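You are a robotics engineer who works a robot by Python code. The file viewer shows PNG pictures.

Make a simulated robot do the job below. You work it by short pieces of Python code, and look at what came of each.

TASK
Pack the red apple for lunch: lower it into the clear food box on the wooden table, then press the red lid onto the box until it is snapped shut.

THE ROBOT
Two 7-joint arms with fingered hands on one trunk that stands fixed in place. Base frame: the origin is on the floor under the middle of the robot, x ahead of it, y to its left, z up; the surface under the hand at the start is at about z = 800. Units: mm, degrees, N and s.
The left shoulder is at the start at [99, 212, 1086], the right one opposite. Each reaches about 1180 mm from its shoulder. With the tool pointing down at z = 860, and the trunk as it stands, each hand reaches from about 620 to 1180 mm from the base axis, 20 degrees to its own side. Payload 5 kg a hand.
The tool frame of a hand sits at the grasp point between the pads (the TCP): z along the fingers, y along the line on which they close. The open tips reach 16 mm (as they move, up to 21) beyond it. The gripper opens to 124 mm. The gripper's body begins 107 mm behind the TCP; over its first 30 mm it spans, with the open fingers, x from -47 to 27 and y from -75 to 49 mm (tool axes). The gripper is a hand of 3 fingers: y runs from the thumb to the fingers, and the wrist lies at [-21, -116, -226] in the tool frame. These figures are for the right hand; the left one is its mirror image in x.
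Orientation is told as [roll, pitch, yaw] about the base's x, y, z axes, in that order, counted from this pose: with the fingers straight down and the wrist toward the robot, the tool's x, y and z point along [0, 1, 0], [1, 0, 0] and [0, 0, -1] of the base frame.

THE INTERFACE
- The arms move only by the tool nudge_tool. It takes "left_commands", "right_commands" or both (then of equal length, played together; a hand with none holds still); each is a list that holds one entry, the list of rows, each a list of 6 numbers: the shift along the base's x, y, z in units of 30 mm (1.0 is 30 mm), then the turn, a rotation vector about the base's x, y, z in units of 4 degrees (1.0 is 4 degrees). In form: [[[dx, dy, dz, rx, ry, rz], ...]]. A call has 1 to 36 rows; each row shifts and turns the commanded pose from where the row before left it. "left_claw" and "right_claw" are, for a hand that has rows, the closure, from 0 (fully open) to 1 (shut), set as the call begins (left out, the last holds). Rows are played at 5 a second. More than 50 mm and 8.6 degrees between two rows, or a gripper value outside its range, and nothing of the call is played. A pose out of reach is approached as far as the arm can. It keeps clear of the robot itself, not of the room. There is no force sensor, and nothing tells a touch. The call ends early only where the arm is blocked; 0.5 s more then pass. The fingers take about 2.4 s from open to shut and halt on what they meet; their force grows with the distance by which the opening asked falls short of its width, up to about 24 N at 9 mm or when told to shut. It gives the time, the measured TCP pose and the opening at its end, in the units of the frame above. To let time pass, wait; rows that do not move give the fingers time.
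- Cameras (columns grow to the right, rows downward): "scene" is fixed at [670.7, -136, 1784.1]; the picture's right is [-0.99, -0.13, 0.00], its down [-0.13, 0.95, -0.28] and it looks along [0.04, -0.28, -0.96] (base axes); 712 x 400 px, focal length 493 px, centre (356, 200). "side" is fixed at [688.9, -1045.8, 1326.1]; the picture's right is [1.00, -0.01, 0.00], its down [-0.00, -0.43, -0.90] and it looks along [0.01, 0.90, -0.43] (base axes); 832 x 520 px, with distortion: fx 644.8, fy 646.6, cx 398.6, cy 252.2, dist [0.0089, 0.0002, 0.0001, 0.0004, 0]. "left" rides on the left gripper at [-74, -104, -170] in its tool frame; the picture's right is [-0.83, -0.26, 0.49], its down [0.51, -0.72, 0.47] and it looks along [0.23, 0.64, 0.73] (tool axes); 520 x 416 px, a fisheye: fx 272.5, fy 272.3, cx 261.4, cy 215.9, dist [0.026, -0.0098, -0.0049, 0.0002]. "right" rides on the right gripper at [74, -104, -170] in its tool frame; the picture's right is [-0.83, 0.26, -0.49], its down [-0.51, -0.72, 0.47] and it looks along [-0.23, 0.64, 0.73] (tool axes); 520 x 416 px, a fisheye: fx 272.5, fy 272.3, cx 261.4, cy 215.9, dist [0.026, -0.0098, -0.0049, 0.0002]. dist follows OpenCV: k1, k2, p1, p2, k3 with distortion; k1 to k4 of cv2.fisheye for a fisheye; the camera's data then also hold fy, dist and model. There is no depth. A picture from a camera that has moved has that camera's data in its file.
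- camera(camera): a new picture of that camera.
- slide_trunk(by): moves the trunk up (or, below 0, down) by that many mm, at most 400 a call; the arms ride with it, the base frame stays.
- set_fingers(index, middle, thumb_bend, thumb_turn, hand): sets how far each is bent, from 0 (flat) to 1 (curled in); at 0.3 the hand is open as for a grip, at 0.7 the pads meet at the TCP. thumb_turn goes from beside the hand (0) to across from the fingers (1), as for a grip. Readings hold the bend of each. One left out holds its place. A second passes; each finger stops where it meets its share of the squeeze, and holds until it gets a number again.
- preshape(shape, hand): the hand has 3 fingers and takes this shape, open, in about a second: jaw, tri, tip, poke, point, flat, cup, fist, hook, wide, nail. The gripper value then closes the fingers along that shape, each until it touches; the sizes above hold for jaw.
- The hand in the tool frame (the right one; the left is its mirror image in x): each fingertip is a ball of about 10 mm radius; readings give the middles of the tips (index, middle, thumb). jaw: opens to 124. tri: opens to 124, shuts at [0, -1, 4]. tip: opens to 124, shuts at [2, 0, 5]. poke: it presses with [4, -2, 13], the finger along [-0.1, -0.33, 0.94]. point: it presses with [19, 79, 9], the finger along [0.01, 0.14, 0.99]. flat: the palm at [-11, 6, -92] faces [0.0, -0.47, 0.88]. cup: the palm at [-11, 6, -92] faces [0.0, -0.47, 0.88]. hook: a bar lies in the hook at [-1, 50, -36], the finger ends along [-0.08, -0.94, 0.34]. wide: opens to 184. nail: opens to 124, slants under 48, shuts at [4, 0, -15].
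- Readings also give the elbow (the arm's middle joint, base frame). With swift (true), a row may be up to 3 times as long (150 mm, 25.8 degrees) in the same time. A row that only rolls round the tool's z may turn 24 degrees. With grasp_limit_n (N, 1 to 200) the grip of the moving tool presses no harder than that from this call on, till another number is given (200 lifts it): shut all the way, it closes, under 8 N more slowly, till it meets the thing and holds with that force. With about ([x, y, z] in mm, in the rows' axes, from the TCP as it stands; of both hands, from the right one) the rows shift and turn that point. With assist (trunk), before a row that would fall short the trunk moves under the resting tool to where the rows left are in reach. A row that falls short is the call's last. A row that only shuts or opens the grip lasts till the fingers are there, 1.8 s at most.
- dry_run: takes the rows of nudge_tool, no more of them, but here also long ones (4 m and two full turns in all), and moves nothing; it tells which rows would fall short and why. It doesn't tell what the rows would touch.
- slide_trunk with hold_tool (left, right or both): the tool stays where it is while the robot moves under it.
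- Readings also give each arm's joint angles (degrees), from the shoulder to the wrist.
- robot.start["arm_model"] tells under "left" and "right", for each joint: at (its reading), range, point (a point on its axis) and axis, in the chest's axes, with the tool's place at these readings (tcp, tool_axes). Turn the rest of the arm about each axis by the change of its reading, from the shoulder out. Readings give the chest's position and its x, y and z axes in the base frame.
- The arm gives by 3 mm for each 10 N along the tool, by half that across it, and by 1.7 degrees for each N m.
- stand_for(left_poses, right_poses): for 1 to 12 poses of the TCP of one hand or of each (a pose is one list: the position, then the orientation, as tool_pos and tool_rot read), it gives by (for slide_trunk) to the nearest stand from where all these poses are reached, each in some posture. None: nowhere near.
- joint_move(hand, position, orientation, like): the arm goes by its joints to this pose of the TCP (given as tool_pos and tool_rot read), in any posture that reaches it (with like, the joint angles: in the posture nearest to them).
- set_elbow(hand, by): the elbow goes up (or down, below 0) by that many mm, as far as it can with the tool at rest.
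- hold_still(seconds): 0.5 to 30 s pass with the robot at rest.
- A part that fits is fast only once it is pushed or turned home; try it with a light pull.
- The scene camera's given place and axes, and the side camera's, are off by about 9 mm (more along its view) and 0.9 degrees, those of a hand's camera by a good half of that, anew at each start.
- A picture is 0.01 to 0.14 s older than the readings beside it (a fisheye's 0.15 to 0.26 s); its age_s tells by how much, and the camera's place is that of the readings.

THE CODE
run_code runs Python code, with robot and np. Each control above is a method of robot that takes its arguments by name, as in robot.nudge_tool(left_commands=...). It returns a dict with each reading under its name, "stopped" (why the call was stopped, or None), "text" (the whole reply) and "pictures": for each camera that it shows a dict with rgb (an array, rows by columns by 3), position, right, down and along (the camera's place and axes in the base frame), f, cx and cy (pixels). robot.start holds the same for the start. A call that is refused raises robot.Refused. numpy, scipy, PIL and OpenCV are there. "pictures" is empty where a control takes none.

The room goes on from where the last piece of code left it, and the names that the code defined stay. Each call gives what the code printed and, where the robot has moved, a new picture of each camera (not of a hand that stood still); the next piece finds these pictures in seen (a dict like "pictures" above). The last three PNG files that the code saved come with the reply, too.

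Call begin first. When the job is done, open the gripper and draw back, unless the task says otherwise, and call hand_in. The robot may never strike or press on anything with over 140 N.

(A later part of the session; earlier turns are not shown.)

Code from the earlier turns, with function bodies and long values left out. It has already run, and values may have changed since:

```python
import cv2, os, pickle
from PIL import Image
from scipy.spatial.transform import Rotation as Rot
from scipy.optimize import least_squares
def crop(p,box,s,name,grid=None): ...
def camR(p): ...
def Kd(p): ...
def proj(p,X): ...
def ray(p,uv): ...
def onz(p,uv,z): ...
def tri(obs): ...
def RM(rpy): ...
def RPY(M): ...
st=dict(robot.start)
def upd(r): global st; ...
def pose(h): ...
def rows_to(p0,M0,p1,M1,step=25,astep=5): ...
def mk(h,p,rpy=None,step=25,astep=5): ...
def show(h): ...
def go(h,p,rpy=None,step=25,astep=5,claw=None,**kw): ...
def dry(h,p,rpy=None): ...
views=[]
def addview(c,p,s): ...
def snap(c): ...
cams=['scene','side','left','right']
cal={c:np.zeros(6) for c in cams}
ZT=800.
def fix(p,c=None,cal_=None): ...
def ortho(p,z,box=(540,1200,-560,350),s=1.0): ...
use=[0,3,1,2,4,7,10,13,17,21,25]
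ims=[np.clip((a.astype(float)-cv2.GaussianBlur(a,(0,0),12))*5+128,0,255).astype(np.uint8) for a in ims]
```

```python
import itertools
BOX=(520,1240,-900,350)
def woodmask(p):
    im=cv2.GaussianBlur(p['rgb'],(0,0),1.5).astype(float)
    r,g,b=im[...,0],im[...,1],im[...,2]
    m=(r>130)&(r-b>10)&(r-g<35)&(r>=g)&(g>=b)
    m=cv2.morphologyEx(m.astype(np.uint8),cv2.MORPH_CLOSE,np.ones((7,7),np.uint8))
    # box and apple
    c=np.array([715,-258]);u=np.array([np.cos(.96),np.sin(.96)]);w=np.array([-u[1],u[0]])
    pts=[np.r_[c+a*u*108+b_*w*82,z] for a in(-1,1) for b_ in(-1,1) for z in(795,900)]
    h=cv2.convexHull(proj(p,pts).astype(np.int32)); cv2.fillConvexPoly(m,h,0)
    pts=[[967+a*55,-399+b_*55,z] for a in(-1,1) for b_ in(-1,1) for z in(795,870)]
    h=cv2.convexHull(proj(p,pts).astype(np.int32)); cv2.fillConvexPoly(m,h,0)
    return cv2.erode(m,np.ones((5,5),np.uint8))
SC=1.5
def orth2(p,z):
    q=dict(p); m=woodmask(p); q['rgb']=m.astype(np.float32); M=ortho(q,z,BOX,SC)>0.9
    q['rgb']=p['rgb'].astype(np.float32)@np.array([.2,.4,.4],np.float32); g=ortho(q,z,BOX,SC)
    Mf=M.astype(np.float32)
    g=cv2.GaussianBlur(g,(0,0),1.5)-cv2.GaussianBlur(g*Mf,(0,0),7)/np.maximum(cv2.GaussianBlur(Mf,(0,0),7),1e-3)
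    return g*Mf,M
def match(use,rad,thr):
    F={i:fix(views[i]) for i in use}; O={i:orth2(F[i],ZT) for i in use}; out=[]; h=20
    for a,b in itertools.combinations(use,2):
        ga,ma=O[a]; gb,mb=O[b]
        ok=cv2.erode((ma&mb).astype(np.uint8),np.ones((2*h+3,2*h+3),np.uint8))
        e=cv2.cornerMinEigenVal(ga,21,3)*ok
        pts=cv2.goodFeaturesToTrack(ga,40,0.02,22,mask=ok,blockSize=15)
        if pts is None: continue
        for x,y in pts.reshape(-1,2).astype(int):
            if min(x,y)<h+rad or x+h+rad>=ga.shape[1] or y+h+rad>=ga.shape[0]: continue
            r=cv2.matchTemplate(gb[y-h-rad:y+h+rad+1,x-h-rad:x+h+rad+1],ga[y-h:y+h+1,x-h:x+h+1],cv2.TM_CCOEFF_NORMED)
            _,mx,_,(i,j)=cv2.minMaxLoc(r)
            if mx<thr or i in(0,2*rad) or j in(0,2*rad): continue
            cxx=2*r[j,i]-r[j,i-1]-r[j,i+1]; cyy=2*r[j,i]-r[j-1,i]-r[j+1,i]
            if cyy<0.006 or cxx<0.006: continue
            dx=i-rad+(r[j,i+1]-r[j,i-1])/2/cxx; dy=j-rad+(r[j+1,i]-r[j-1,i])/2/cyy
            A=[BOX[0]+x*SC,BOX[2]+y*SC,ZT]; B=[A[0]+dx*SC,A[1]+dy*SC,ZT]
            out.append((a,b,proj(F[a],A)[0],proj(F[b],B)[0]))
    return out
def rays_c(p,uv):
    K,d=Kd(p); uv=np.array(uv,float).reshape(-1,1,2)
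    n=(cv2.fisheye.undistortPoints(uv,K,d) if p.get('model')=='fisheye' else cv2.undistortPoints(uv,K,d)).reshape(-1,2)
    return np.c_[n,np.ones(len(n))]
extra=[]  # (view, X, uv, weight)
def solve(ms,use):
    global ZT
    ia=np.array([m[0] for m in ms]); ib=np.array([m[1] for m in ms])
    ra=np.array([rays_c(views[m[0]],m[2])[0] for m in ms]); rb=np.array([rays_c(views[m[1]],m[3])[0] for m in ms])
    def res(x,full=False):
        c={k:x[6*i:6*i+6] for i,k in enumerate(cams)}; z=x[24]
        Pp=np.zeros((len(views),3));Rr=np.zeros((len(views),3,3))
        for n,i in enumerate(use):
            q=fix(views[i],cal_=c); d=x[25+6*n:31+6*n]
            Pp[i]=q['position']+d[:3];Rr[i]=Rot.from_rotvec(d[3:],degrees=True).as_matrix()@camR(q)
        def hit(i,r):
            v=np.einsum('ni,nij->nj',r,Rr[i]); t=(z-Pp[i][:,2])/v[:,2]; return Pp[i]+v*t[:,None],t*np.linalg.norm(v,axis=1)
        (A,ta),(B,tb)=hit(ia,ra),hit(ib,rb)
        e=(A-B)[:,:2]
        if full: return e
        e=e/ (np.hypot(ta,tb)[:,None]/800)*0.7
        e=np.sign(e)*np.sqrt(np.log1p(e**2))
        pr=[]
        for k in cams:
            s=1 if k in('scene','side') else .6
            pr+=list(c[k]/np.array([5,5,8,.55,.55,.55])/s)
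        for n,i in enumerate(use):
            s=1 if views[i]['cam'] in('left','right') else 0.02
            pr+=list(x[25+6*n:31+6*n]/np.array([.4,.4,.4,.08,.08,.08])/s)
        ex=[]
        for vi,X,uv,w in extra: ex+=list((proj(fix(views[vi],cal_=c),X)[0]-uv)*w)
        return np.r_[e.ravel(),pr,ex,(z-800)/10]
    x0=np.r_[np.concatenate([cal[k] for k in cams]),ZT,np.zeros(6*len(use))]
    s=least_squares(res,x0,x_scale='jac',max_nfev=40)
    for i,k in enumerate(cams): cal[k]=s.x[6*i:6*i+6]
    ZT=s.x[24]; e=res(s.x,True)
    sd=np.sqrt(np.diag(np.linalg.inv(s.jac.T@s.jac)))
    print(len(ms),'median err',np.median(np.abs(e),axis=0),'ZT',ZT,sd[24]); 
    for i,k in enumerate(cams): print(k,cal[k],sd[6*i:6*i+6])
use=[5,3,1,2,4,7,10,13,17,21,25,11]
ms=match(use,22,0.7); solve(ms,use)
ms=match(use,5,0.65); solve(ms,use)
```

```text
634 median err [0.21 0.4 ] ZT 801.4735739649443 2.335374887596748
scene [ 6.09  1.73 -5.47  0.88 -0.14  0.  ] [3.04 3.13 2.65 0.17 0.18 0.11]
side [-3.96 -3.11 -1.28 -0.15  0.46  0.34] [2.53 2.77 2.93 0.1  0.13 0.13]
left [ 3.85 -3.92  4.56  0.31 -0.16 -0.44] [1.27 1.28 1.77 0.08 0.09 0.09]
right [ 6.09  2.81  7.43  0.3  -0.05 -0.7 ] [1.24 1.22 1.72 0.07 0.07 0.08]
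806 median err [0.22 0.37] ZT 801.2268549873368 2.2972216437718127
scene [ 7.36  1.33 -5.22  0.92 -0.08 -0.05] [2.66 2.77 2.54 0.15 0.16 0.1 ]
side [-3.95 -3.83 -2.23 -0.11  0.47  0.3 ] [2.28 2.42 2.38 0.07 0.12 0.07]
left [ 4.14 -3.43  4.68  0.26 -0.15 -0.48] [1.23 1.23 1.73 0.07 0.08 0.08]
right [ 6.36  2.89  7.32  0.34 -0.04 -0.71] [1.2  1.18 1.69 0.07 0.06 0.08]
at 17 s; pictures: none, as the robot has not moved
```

```python
def tips(s,h):
    return np.array(s[h+'_tool_pos'])+np.array(s[h+'_fingertips'])@RM(s[h+'_tool_rot']).T
def tipcrop(vi,h,k,W=22,s=6):
    v=views[vi]; p=fix(v); T=tips(v['st'],h)[k]; uv=proj(p,T)[0]
    x0,y0=int(uv[0])-W,int(uv[1])-W
    big=cv2.copyMakeBorder(v['rgb'],200,200,200,200,0)
    im=cv2.resize(big[y0+200:y0+200+2*W,x0+200:x0+200+2*W],None,fx=s,fy=s,interpolation=cv2.INTER_CUBIC)
    for t in tips(v['st'],h):
        u=proj(p,t)[0]; d=t-p['position']; a=np.cross(d,[0,0,1.]);a/=np.linalg.norm(a);b=np.cross(d,a);b/=np.linalg.norm(b)
        c=proj(p,[t+10*(a*np.cos(w)+b*np.sin(w)) for w in np.linspace(0,6.28,30)])
        cv2.polylines(im,[((c-[x0,y0]+.5)*s*8).astype(np.int32)],True,(255,255,0),1,cv2.LINE_AA,3)
    cv2.putText(im,f'{vi}{h[0]}{k}',(3,14),0,.5,(255,0,0),1)
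    return im
Ls=[(3,'right',0),(3,'right',2),(27,'right',0),(27,'right',2),(23,'right',0),(23,'right',2),(6,'left',2),(6,'left',0),(9,'left',2),(9,'left',0),(0,'right',0),(22,'right',0),(26,'right',0),(18,'right',0),(25,'right',0),(25,'right',2),(10,'left',0),(10,'left',2),(19,'right',0),(19,'right',2)]
ims=[tipcrop(*a) for a in Ls]
Image.fromarray(np.vstack([np.hstack(ims[i:i+5]) for i in range(0,20,5)])).save('a.png')
```

```text
at 17 s; pictures: a.png
```

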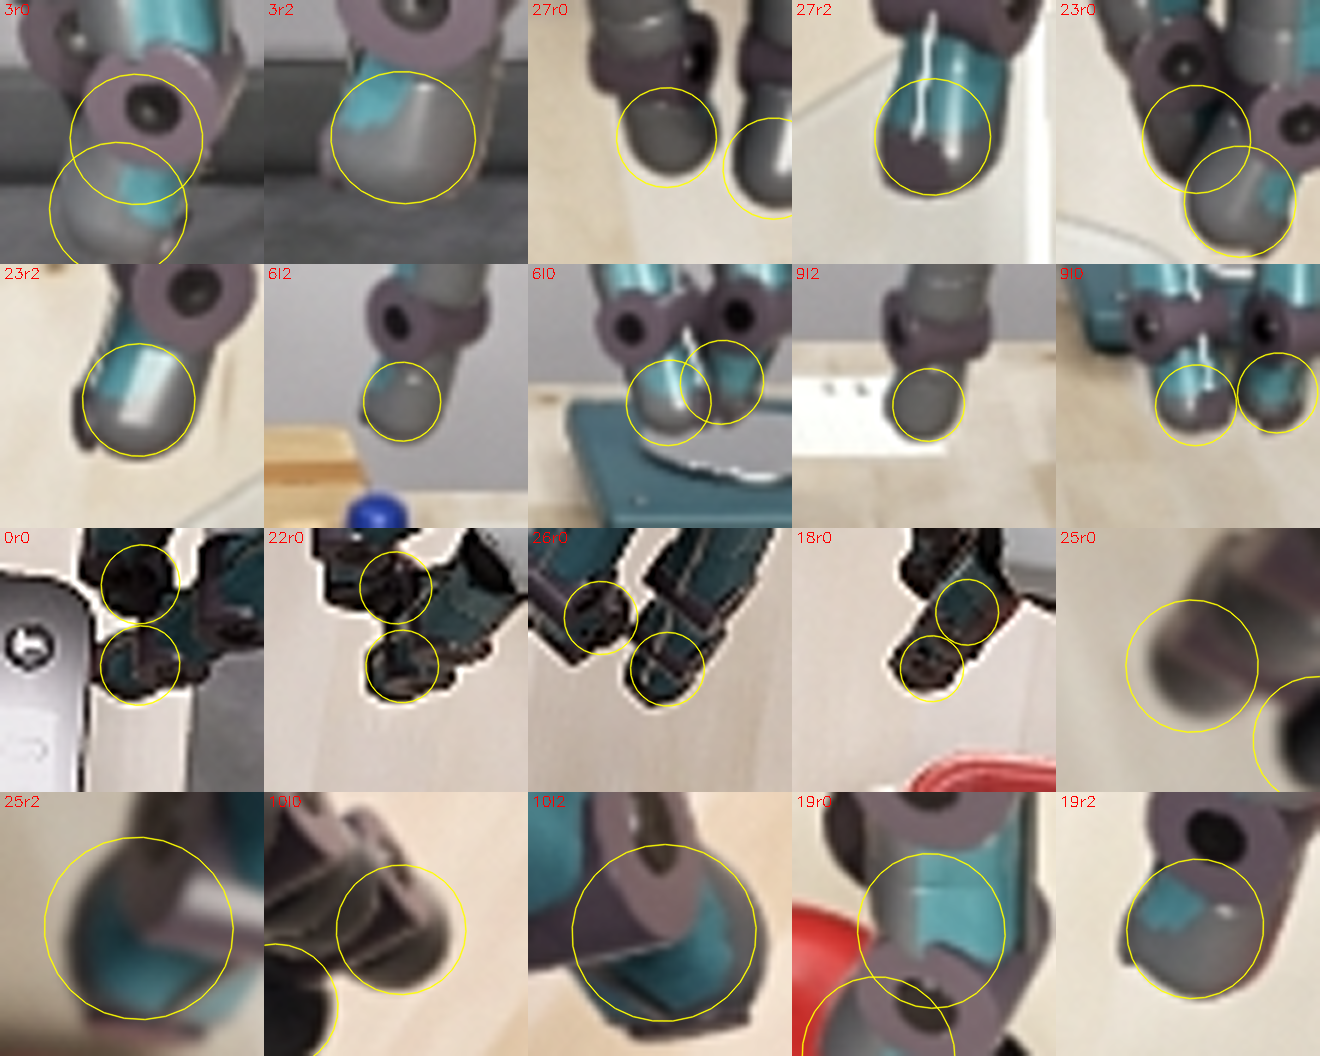

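```python
def rrect(cx,cy,ang,Lx,W,r,z,n=8,m=10):
    pts=[];cs=[(Lx/2-r,W/2-r),(-Lx/2+r,W/2-r),(-Lx/2+r,-W/2+r),(Lx/2-r,-W/2+r)]
    arcs=[np.array([[c[0]+r*np.cos(a),c[1]+r*np.sin(a)] for a in np.linspace(k*np.pi/2,(k+1)*np.pi/2,n)]) for k,c in enumerate(cs)]
    for k in range(4):
        pts+=list(arcs[k]); a=arcs[k][-1]; b=arcs[(k+1)%4][0]
        pts+=[a+(b-a)*t for t in np.linspace(0,1,m+2)[1:-1]]
    pts=np.array(pts); c,s=np.cos(np.radians(ang)),np.sin(np.radians(ang))
    return np.c_[pts@np.array([[c,s],[-s,c]])+[cx,cy],np.full(len(pts),z)]
def over(v,curves,size=600,pad=12,grid=True,fixed=False,cols=[(0,255,0),(0,0,255),(255,255,0),(0,255,255)]):
    p=v if fixed else fix(v); U=[proj(p,c) for c in curves]; A=np.vstack(U)
    c=(A.min(0)+A.max(0))/2; W=int((A.max(0)-A.min(0)).max()/2+pad); x0,y0=int(c[0])-W,int(c[1])-W
    s=size/(2*W); big=cv2.copyMakeBorder(v['rgb'],600,600,600,600,0)
    im=cv2.resize(big[y0+600:y0+600+2*W,x0+600:x0+600+2*W],(size,size),interpolation=cv2.INTER_CUBIC)
    for k,u in enumerate(U):
        for q in u: cv2.circle(im,tuple(((q-[x0,y0]+.5)*s*8).astype(int)),8,cols[k%len(cols)],-1,cv2.LINE_AA,3)
    cv2.putText(im,f'{v["cam"]} x0={x0} y0={y0} s={s:.2f}',(3,14),0,.5,(255,0,0),1)
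    return im
def sheet(ims,name,nc=3):
    while len(ims)%nc: ims=ims+[0*ims[0]]
    Image.fromarray(np.vstack([np.hstack(ims[i:i+nc]) for i in range(0,len(ims),nc)])).save(name)
def redmask(v):
    im=v['rgb'].astype(float); return (im[...,0]-im[...,1])
from skimage import measure
```

```text
Traceback (most recent call last):
  File "code9", line 24, in <module>
    from skimage import measure
ModuleNotFoundError: No module named 'skimage'
at 17 s; pictures: none, as the robot has not moved
```

```python
def redcontour(v,X,thr=65,up=4):
    p=fix(v); uv=proj(p,X)[0]
    g=cv2.resize(redmask(v).astype(np.float32),None,fx=up,fy=up,interpolation=cv2.INTER_LINEAR)
    m=(g>thr).astype(np.uint8); m=cv2.morphologyEx(m,cv2.MORPH_CLOSE,np.ones((9,9),np.uint8))
    cs,_=cv2.findContours(m,cv2.RETR_EXTERNAL,cv2.CHAIN_APPROX_NONE)
    cs=[c for c in cs if len(c)>100]
    c=max(cs,key=lambda c:cv2.pointPolygonTest(c,tuple(map(float,(uv+.5)*up)),True))
    c=(c.reshape(-1,2)+.5)/up-.5; H,W=v['rgb'].shape[:2]
    c=c[(c[:,0]>2)&(c[:,1]>2)&(c[:,0]<W-3)&(c[:,1]<H-3)]
    return c[::max(1,len(c)//150)]
from scipy.spatial import ConvexHull
def hulldist(U,c):
    e=ConvexHull(U).equations; return (c@e[:,:2].T+e[:,2]).max(1)
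lv=[5,3,4,7,10,13,17]
LC={i:redcontour(views[i],[680,-600,835]) for i in lv}
def lidpts(x):
    cx,cy,a,Lx,W,r,z0,z1=x
    return [rrect(cx,cy,a,Lx,W,r,z0),rrect(cx,cy,a,Lx,W,r,z1-3),rrect(cx,cy,a,Lx-6,W-6,r-3,z1)]
def res(x):
    X=np.vstack(lidpts(x)); return np.concatenate([hulldist(proj(fix(views[i]),X),LC[i]) for i in lv])
s=least_squares(res,[680,-595,90,185,135,25,822,838],loss='cauchy',f_scale=.5); lid=s.x; print('lid',lid,np.median(abs(s.fun)))
sheet([over(views[i],lidpts(lid),500) for i in [5,3,4,7,13,17]],'a.png')
av=[5,3,1,2,4,7,10,13,17]
AC={i:redcontour(views[i],[967,-399,835],thr=45) for i in av}
g=np.random.default_rng(0).normal(size=(1500,3)); g/=np.linalg.norm(g,axis=1)[:,None]
def res(x):
    X=g*[x[3],x[3],x[4]]+x[:3]; return np.concatenate([hulldist(proj(fix(views[i]),X),AC[i]) for i in av])
s=least_squares(res,[967,-399,835,41,37],loss='cauchy',f_scale=.7); apple=s.x; print('apple',apple,np.median(abs(s.fun)))
box=[715,-257,55,180,130,20,890]
sheet([over(views[i],[rrect(*box)],500) for i in [5,3,4,7,21,25]],'b.png')
```

```text
lid [ 670.48 -589.38   89.87  185.81  139.8    30.52  820.87  838.02] 0.4194649228846785
apple [ 959.06 -398.12  836.78   41.89   35.61] 0.2720365071708102
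at 17 s; pictures: a.png, b.png
```

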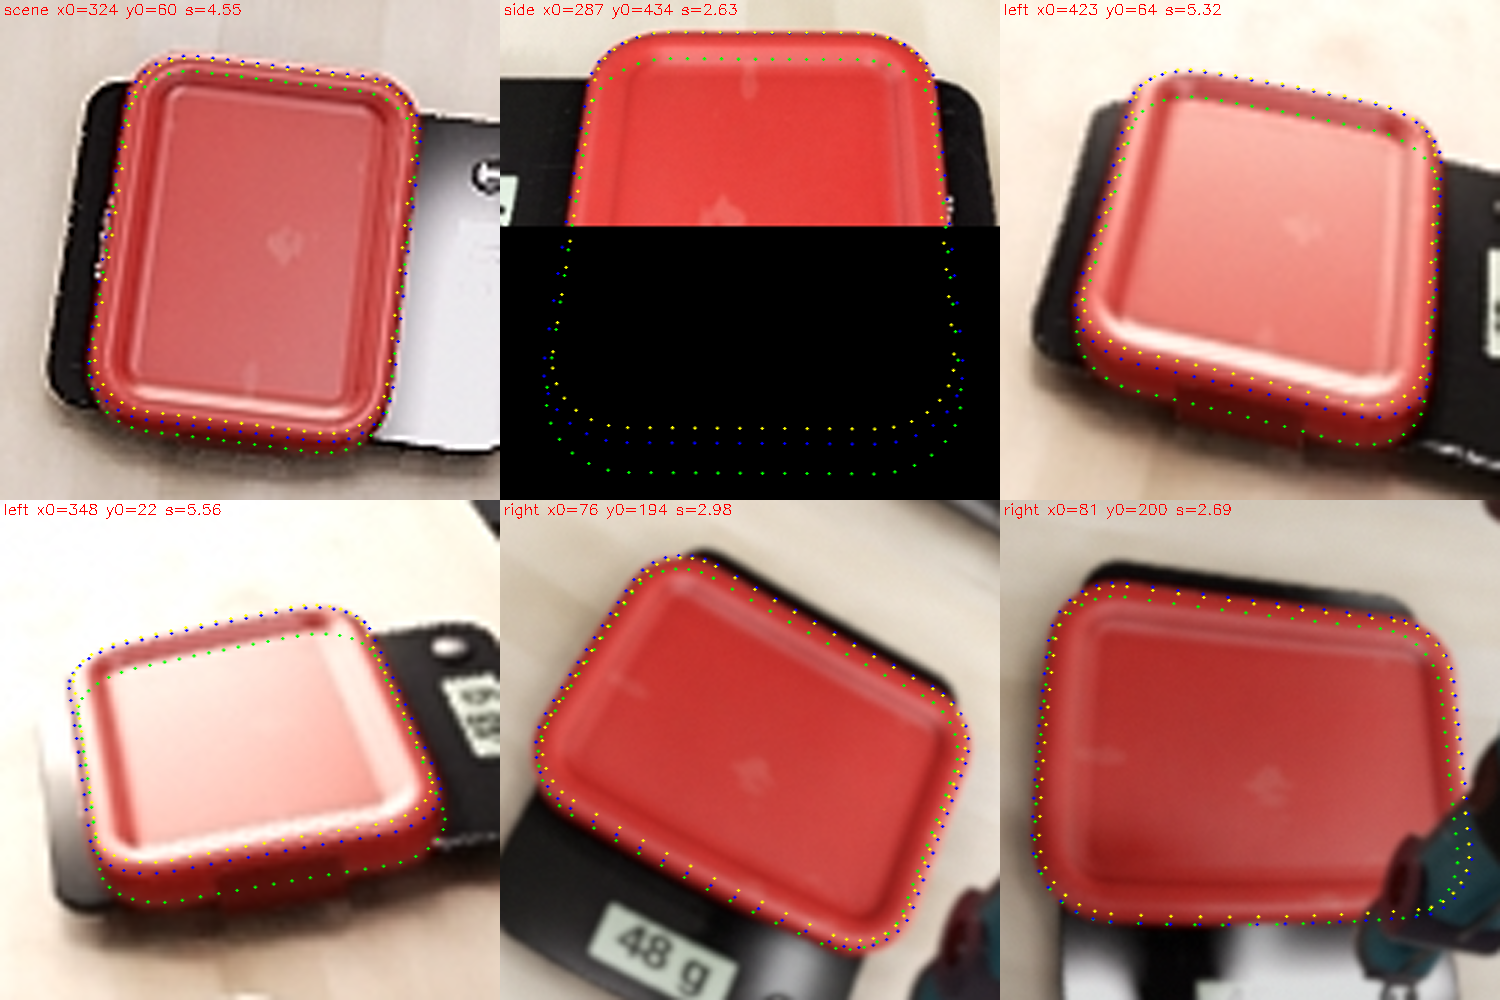

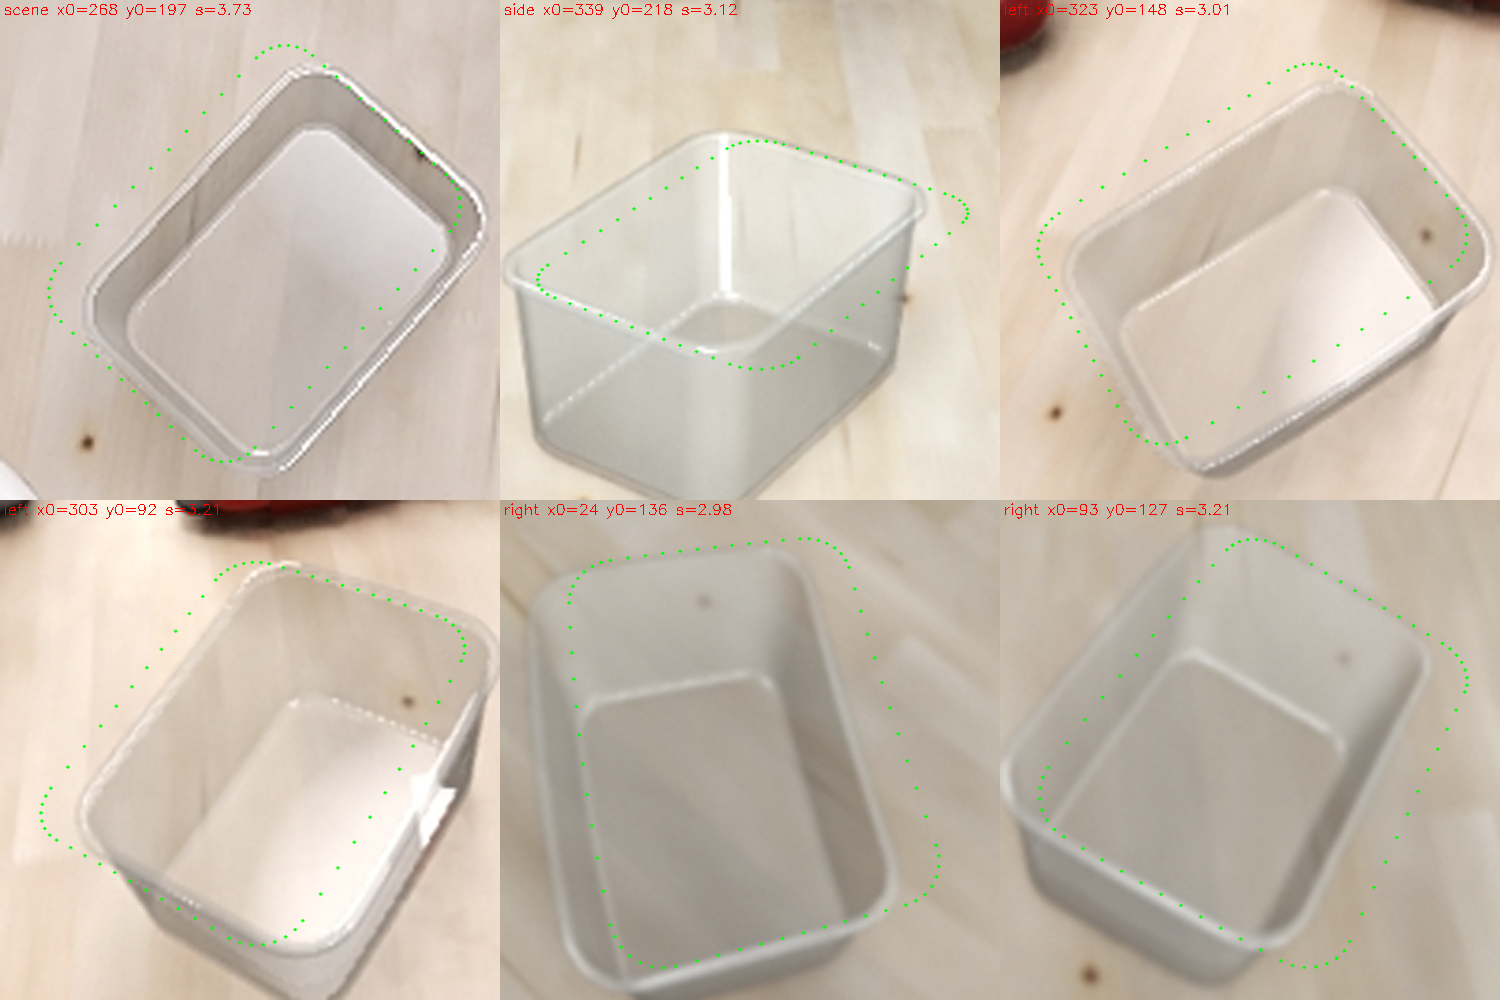

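```python
def unc(pts,x0,y0,s): return np.array(pts,float)/s-.5+[x0,y0]
BP={5:unc([(320,68),(380,113),(440,163),(483,222),(440,290),(360,381),(300,450),(260,470),(170,406),(120,360),(90,312),(140,247),(200,183),(265,112)],268,197,3.73),
3:unc(np.array([(725,135),(650,170),(570,220),(510,266),(560,299),(640,330),(715,352),(790,305),(860,252),(922,203),(860,167),(790,146)])-[500,0],339,218,3.12),
4:unc(np.array([(1335,85),(1250,128),(1150,193),(1068,268),(1100,345),(1150,422),(1205,467),(1280,425),(1380,363),(1487,255),(1440,175),(1390,122)])-[1000,0],323,148,3.01),
7:unc(np.array([(285,567),(200,635),(130,735),(83,815),(150,882),(230,928),(295,948),(370,880),(420,800),(494,660),(420,602),(350,580)])-[0,500],303,92,3.21),
21:unc(np.array([(660,558),(760,550),(815,620),(855,750),(890,880),(800,940),(700,970),(620,988),(570,940),(548,800),(533,620)])-[500,500],24,136,2.98),
25:unc(np.array([(1215,530),(1310,580),(1428,665),(1390,765),(1330,880),(1265,945),(1180,912),(1090,860),(1008,775),(1060,690),(1130,600)])-[1000,500],93,127,3.21)}
def res(x):
    X=rrect(*x); return np.concatenate([hulldist(proj(fix(views[i]),X),BP[i]) for i in BP])
s=least_squares(res,[700,-250,55,175,128,20,890],loss='cauchy',f_scale=.7); box=s.x; print(box,np.median(abs(s.fun)))
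bo=box+[0,0,0,4,4,2,0]
sheet([over(views[i],[rrect(*bo)],500) for i in [5,3,4,7,21,25]],'b.png')
crop(views[4],(425,70,520,160),10,'a.png',10)
crop(views[7],(345,30,460,110),10,'c.png',10);
```

```text
[ 698.51 -250.8    55.85  176.93  127.71   24.68  891.57] 0.4077425549974265
at 17 s; pictures: b.png, a.png, c.png
```

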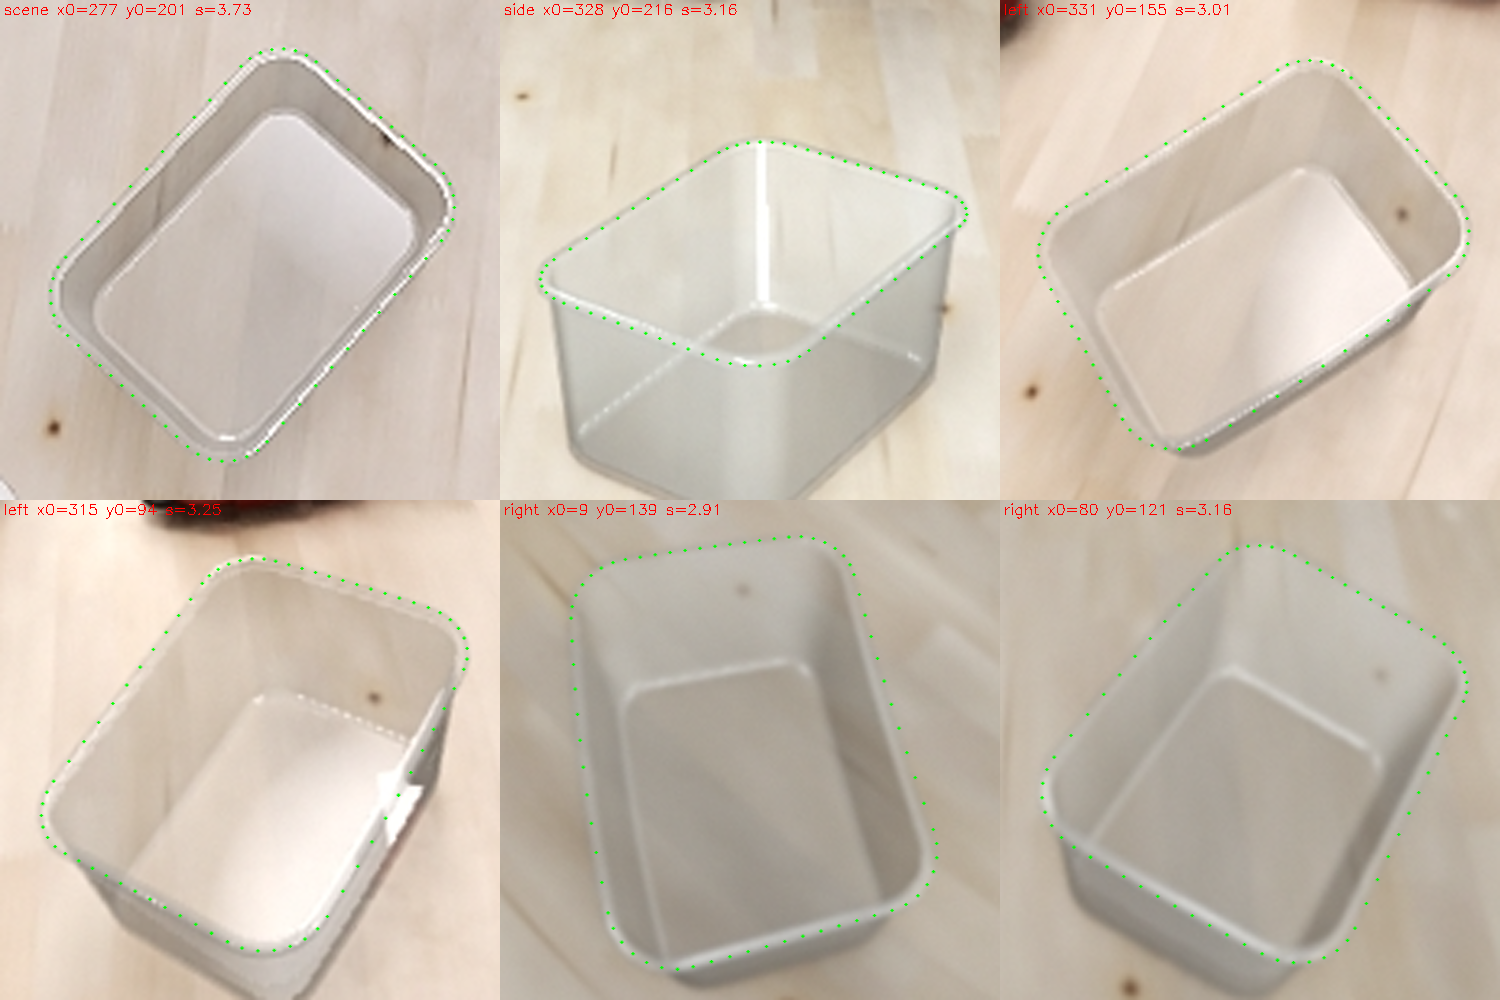

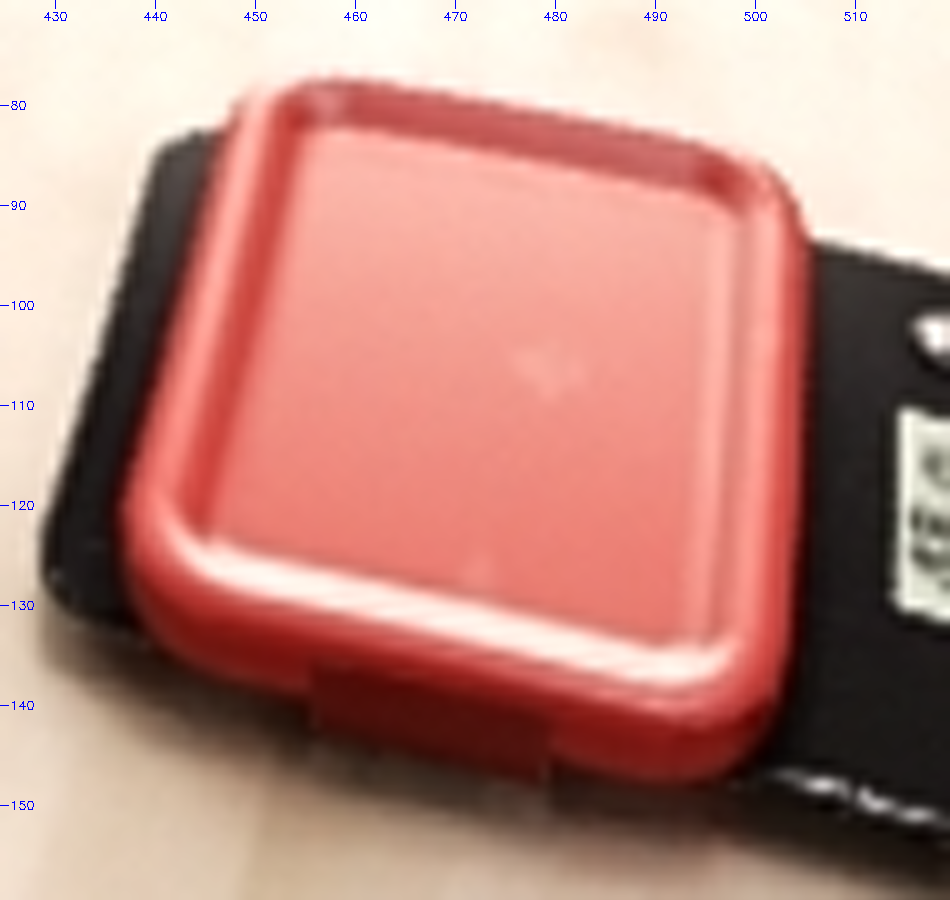

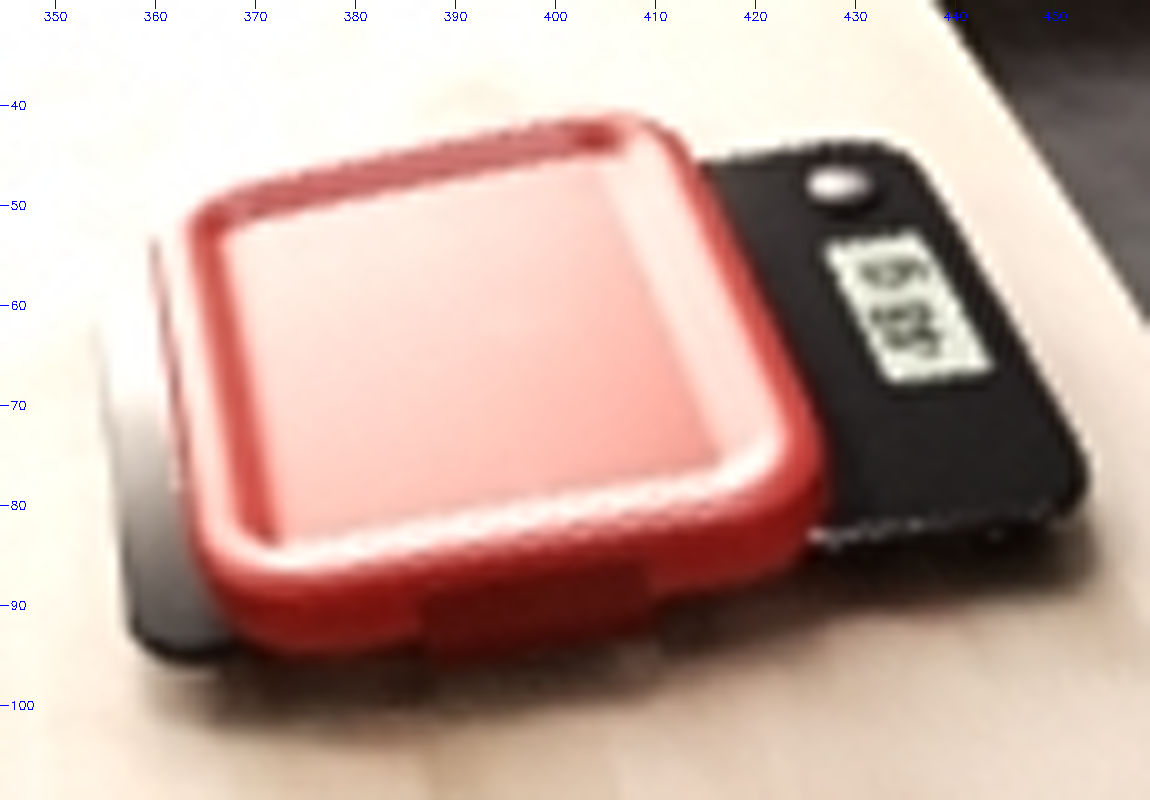

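```python
go('left',[700,150,1150],[0,0,-30])
go('right',[900,-400,1100],[0,0,55])
r=upd(robot.slide_trunk(by=-100)); print(r['text'])
dry('right',[959,-398,835],[0,0,56])
dry('right',[698,-251,835],[0,0,56])
```

```text
left t 18.9 [701.9, 151.1, 1150.1] [0.0, -0.2, -30.4] open 123.9 J [122.0, 44.3, -45.7, 109.7, 80.6, -98.5, 29.0] elb [460.7, 527.0, 1085.5]
right t 20.9 [898.1, -401.6, 1102.9] [0.4, 0.0, 55.2] open 123.6 J [-21.0, 135.0, 57.7, 56.9, 141.6, -72.0, -51.5] elb [409.6, -529.3, 1262.2]
time: 22.7
left_tool_pos: [699.7, 151.0, 1052.7]
left_tool_rot: [-0.1, 0.1, -29.8]
left_opening: 123.9
left_shape: jaw
left_bend: [0.3, 0.3, 0.3, 0.97]
left_fingertips: [[-8.9, 71.0, 4.6], [15.9, 72.4, 5.1], [0.6, -72.6, 1.6]]
left_joint angles: [120.5, 38.4, -33.3, 112.8, 76.4, -109.4, 30.3]
left_elbow: [509.4, 493.6, 938.8]
right_tool_pos: [898.7, -401.0, 1002.7]
right_tool_rot: [0.0, -0.1, 55.1]
right_opening: 123.6
right_shape: jaw
right_bend: [0.3, 0.3, 0.3, 0.97]
right_fingertips: [[8.2, 70.4, 3.9], [-15.5, 72.0, 5.1], [0.3, -72.3, 1.7]]
right_joint angles: [-16.5, 130.4, 64.5, 63.3, 134.4, -72.5, -46.5]
right_elbow: [416.2, -554.8, 1146.6]
trunk travel left (down, up): [-175.0, 388.0]
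chest position: [108.7, 0.2, 994.0]
chest axes: [[0.7511, -0.0003, -0.6602], [0.0001, 1.0, -0.0003], [0.6602, 0.0002, 0.7511]]
every row is in reach
right fingertips at the last pose, as now bent (base frame): [[992.0, -334.0, 828.0], [1013.0, -348.0, 827.0], [920.0, -458.0, 830.0]]
every row is in reach
right fingertips at the last pose, as now bent (base frame): [[731.0, -188.0, 828.0], [752.0, -201.0, 827.0], [658.0, -311.0, 830.0]]
at 23 s; pictures: scene, right, left, side
```

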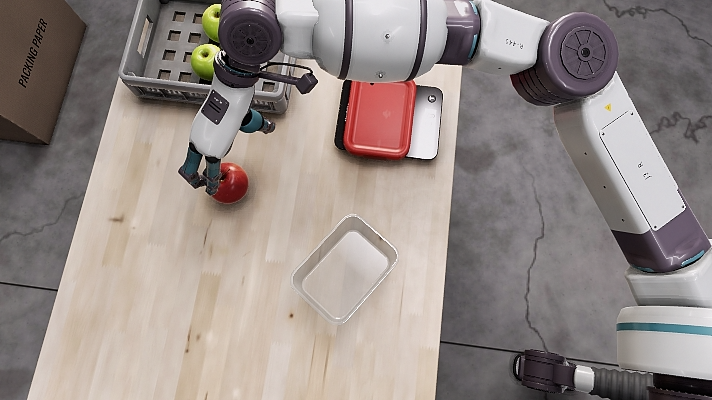

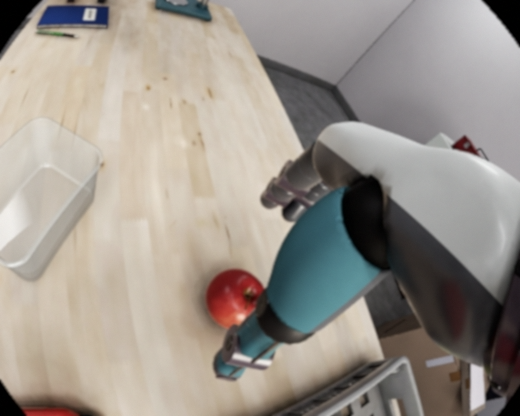

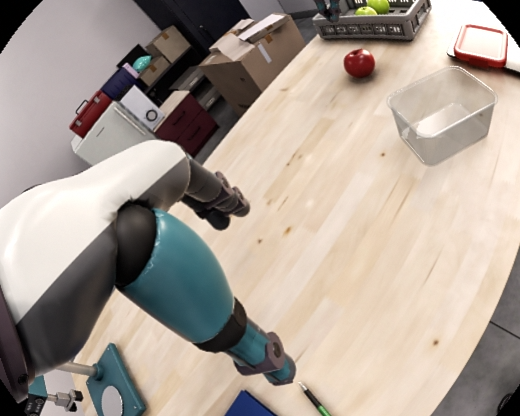

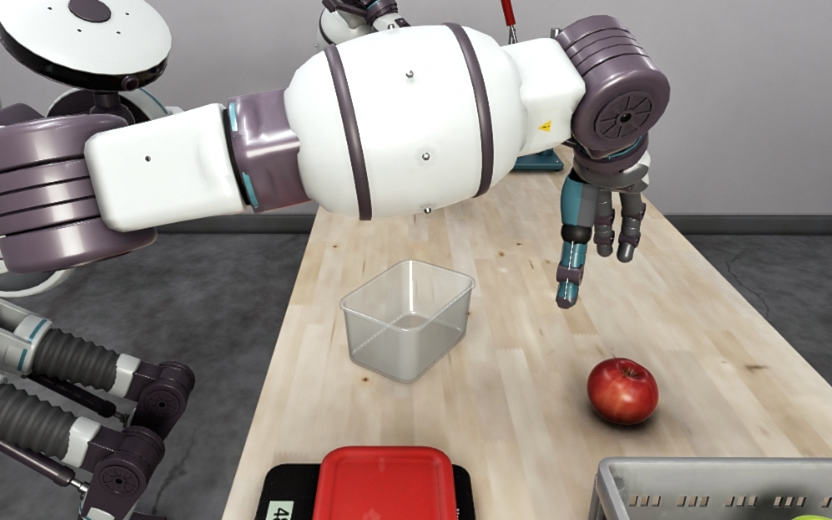

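```python
r=upd(robot.set_elbow(hand='left',by=80)); show('left')
go('right',[957.5,-397,930],[0,0,56],step=20,claw=0.12)
upd(robot.hold_still(seconds=0.5)); show('right'); print(st['right_fingertips'],st['right_bend'])
a,b,c,d=snap('side'),snap('right'),snap('left'),snap('scene')
th=np.linspace(0,6.28,40)
ring=np.c_[apple[0]+42*np.cos(th),apple[1]+42*np.sin(th),np.full(40,apple[2])]
T=tips(st,'right')
sheet([over(v,[ring,T,T-[0,0,89]],600,30) for v in (a,b,c,d)],'a.png',2)
```

```text
left t 24.0 [701.8, 149.7, 1049.7] [0.3, 0.2, -29.8] open 123.9 J [133.6, 48.4, -52.4, 112.9, 85.4, -95.0, 32.6] elb [466.0, 553.3, 1015.4]
right t 25.4 [957.8, -396.3, 928.9] [0.3, -0.1, 56.1] open 109.0 J [-25.4, 136.6, 66.0, 52.3, 137.2, -71.0, -54.0] elb [469.9, -515.2, 1112.0]
right t 25.9 [957.5, -396.6, 929.1] [0.2, -0.1, 56.1] open 109.7 J [-25.4, 136.5, 65.9, 52.5, 137.1, -70.9, -53.9] elb [469.5, -513.5, 1112.0]
[[8.4, 63.8, 4.6], [-15.1, 64.1, 5.5], [-0.2, -65.1, 3.3]] [0.35, 0.35, 0.35, 0.98]
at 26 s; pictures: scene, right, side, a.png
```

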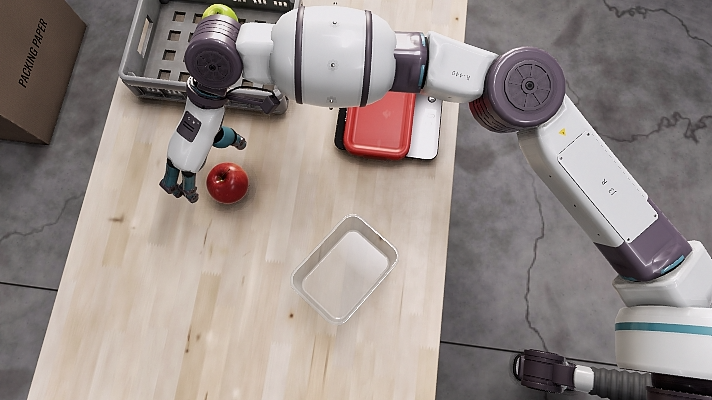

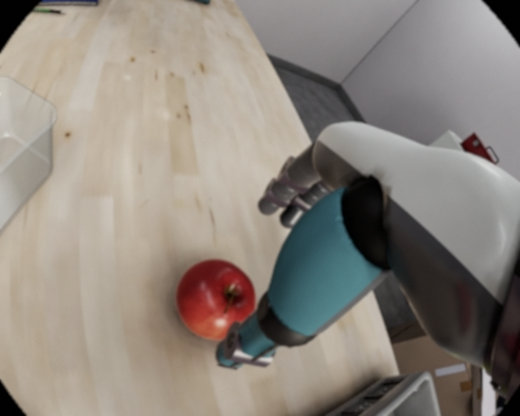

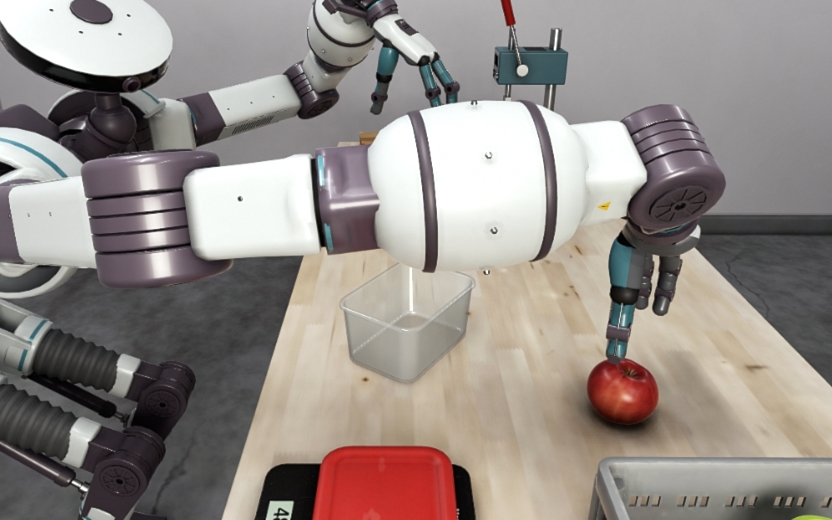

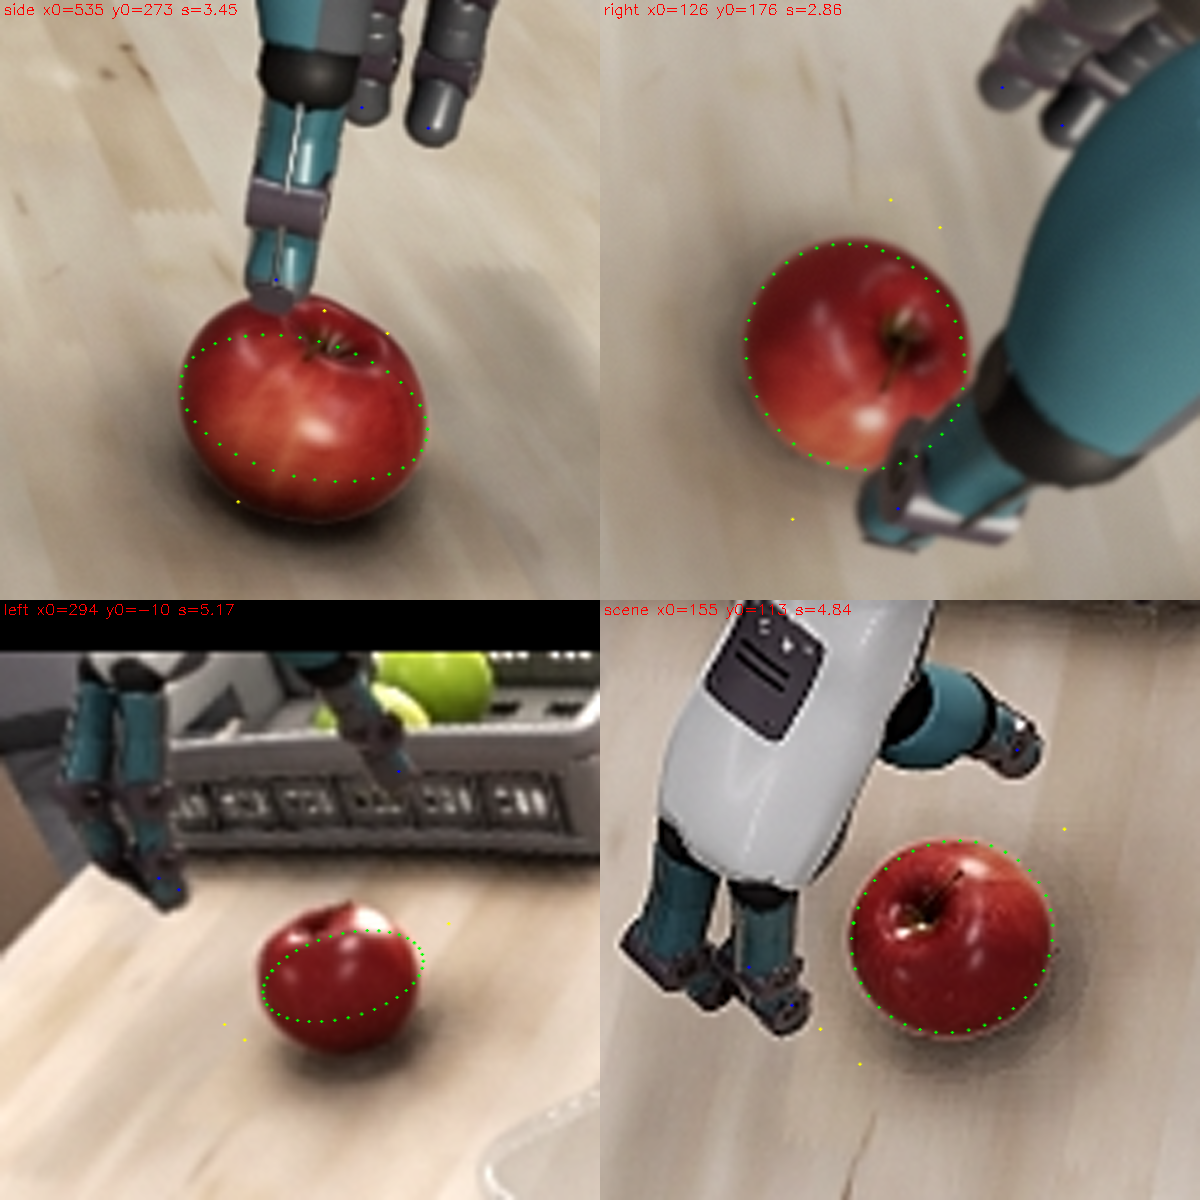

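```python
go('right',[957.2,-397.2,839],[0,0,56],step=12)
r=upd(robot.nudge_tool(right_commands=[[[0]*6]*8],right_claw=0.6,grasp_limit_n=12)); show('right'); print(st['right_fingertips'],st['right_bend'])
upd(robot.hold_still(seconds=0.5)); show('right')
a,b,c,d=snap('side'),snap('right'),snap('left'),snap('scene')
T=tips(st,'right')
sheet([over(v,[ring,T],600,30) for v in (a,b,c,d)],'a.png',2)
```

```text
right t 27.8 [959.4, -398.1, 840.5] [0.2, -0.1, 56.1] open 109.7 J [-30.7, 134.2, 65.6, 56.5, 136.7, -64.3, -56.0] elb [471.4, -531.8, 1075.4]
right t 30.6 [959.1, -397.8, 840.7] [0.3, -0.1, 56.1] open 74.6 J [-30.7, 134.2, 65.6, 56.6, 136.7, -64.3, -56.0] elb [471.4, -531.8, 1075.4]
[[8.7, 47.0, 5.1], [-15.6, 45.4, 4.8], [-0.2, -48.9, 3.6]] [0.46, 0.47, 0.46, 0.99]
right t 31.1 [959.1, -397.8, 840.7] [0.3, -0.1, 56.1] open 74.6 J [-30.7, 134.2, 65.6, 56.6, 136.7, -64.3, -56.0] elb [471.4, -531.8, 1075.4]
at 31 s; pictures: scene, right, side, a.png
```

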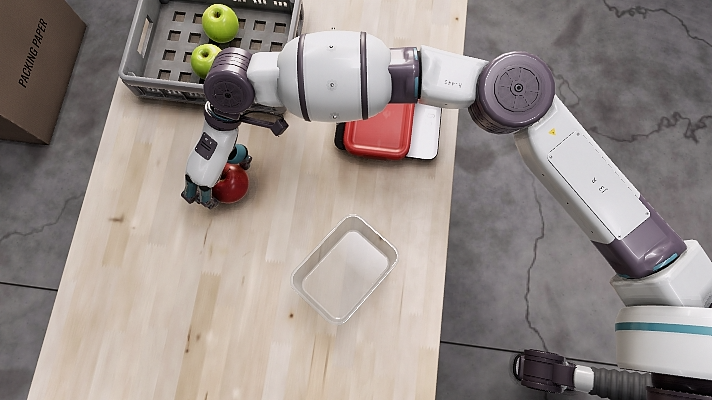

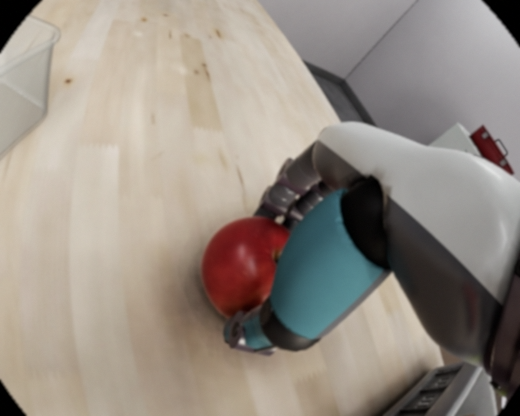

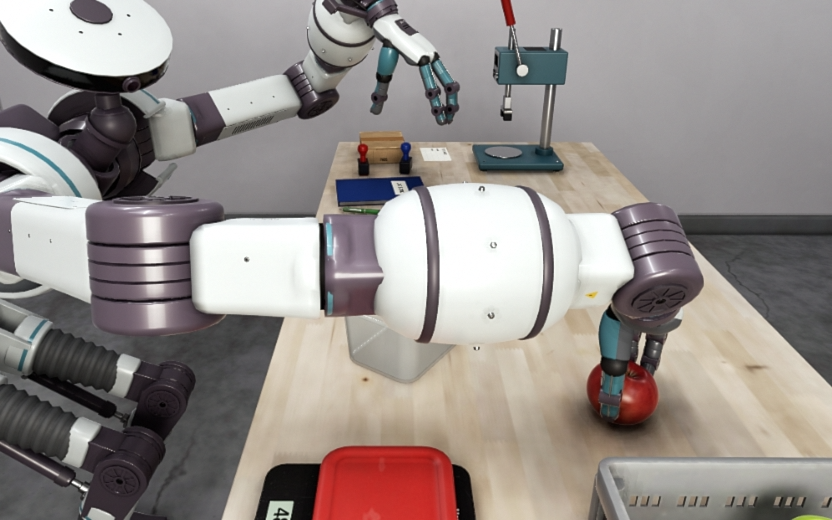

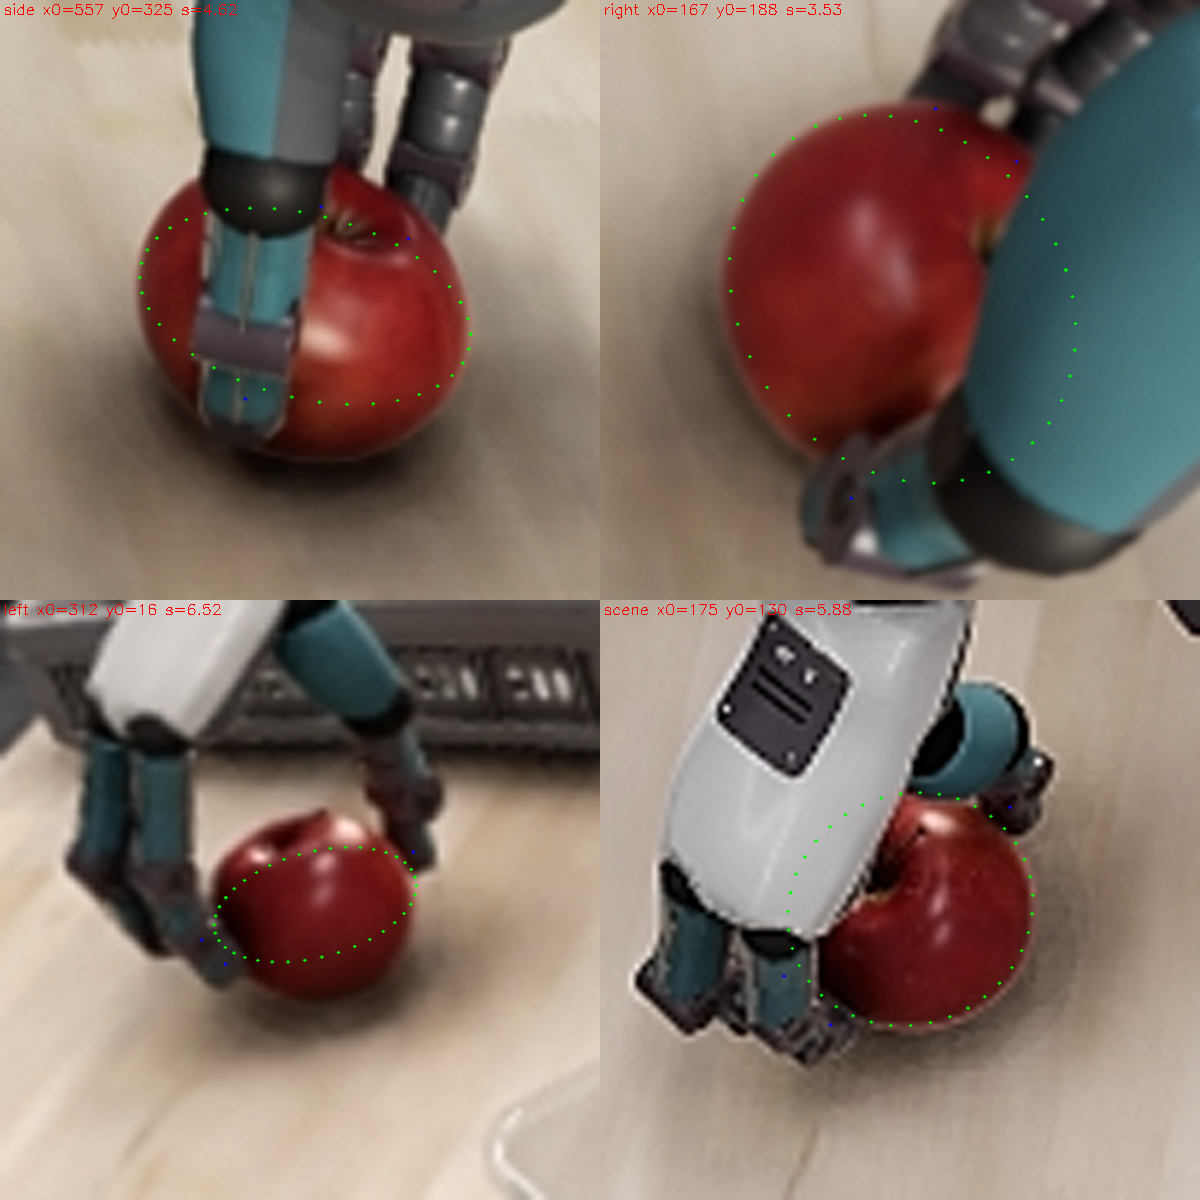

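```python
go('right',[959,-398,870],[0,0,56],step=6)
go('right',[959,-398,975],[0,0,56],step=15)
print(st['right_fingertips'])
```

```text
right t 32.5 [958.9, -397.0, 869.4] [-0.2, 0.2, 56.2] open 75.2 J [-28.7, 134.7, 65.6, 56.0, 136.2, -66.1, -54.9] elb [466.4, -529.1, 1086.8]
right t 34.5 [957.9, -398.7, 974.7] [-0.2, 0.0, 55.6] open 74.4 J [-23.0, 137.9, 66.6, 49.7, 136.5, -74.3, -52.8] elb [471.6, -506.7, 1131.0]
[[8.7, 47.0, 5.1], [-15.2, 46.0, 4.9], [0.2, -49.0, 4.3]]
at 34 s; pictures: scene, right, side
```

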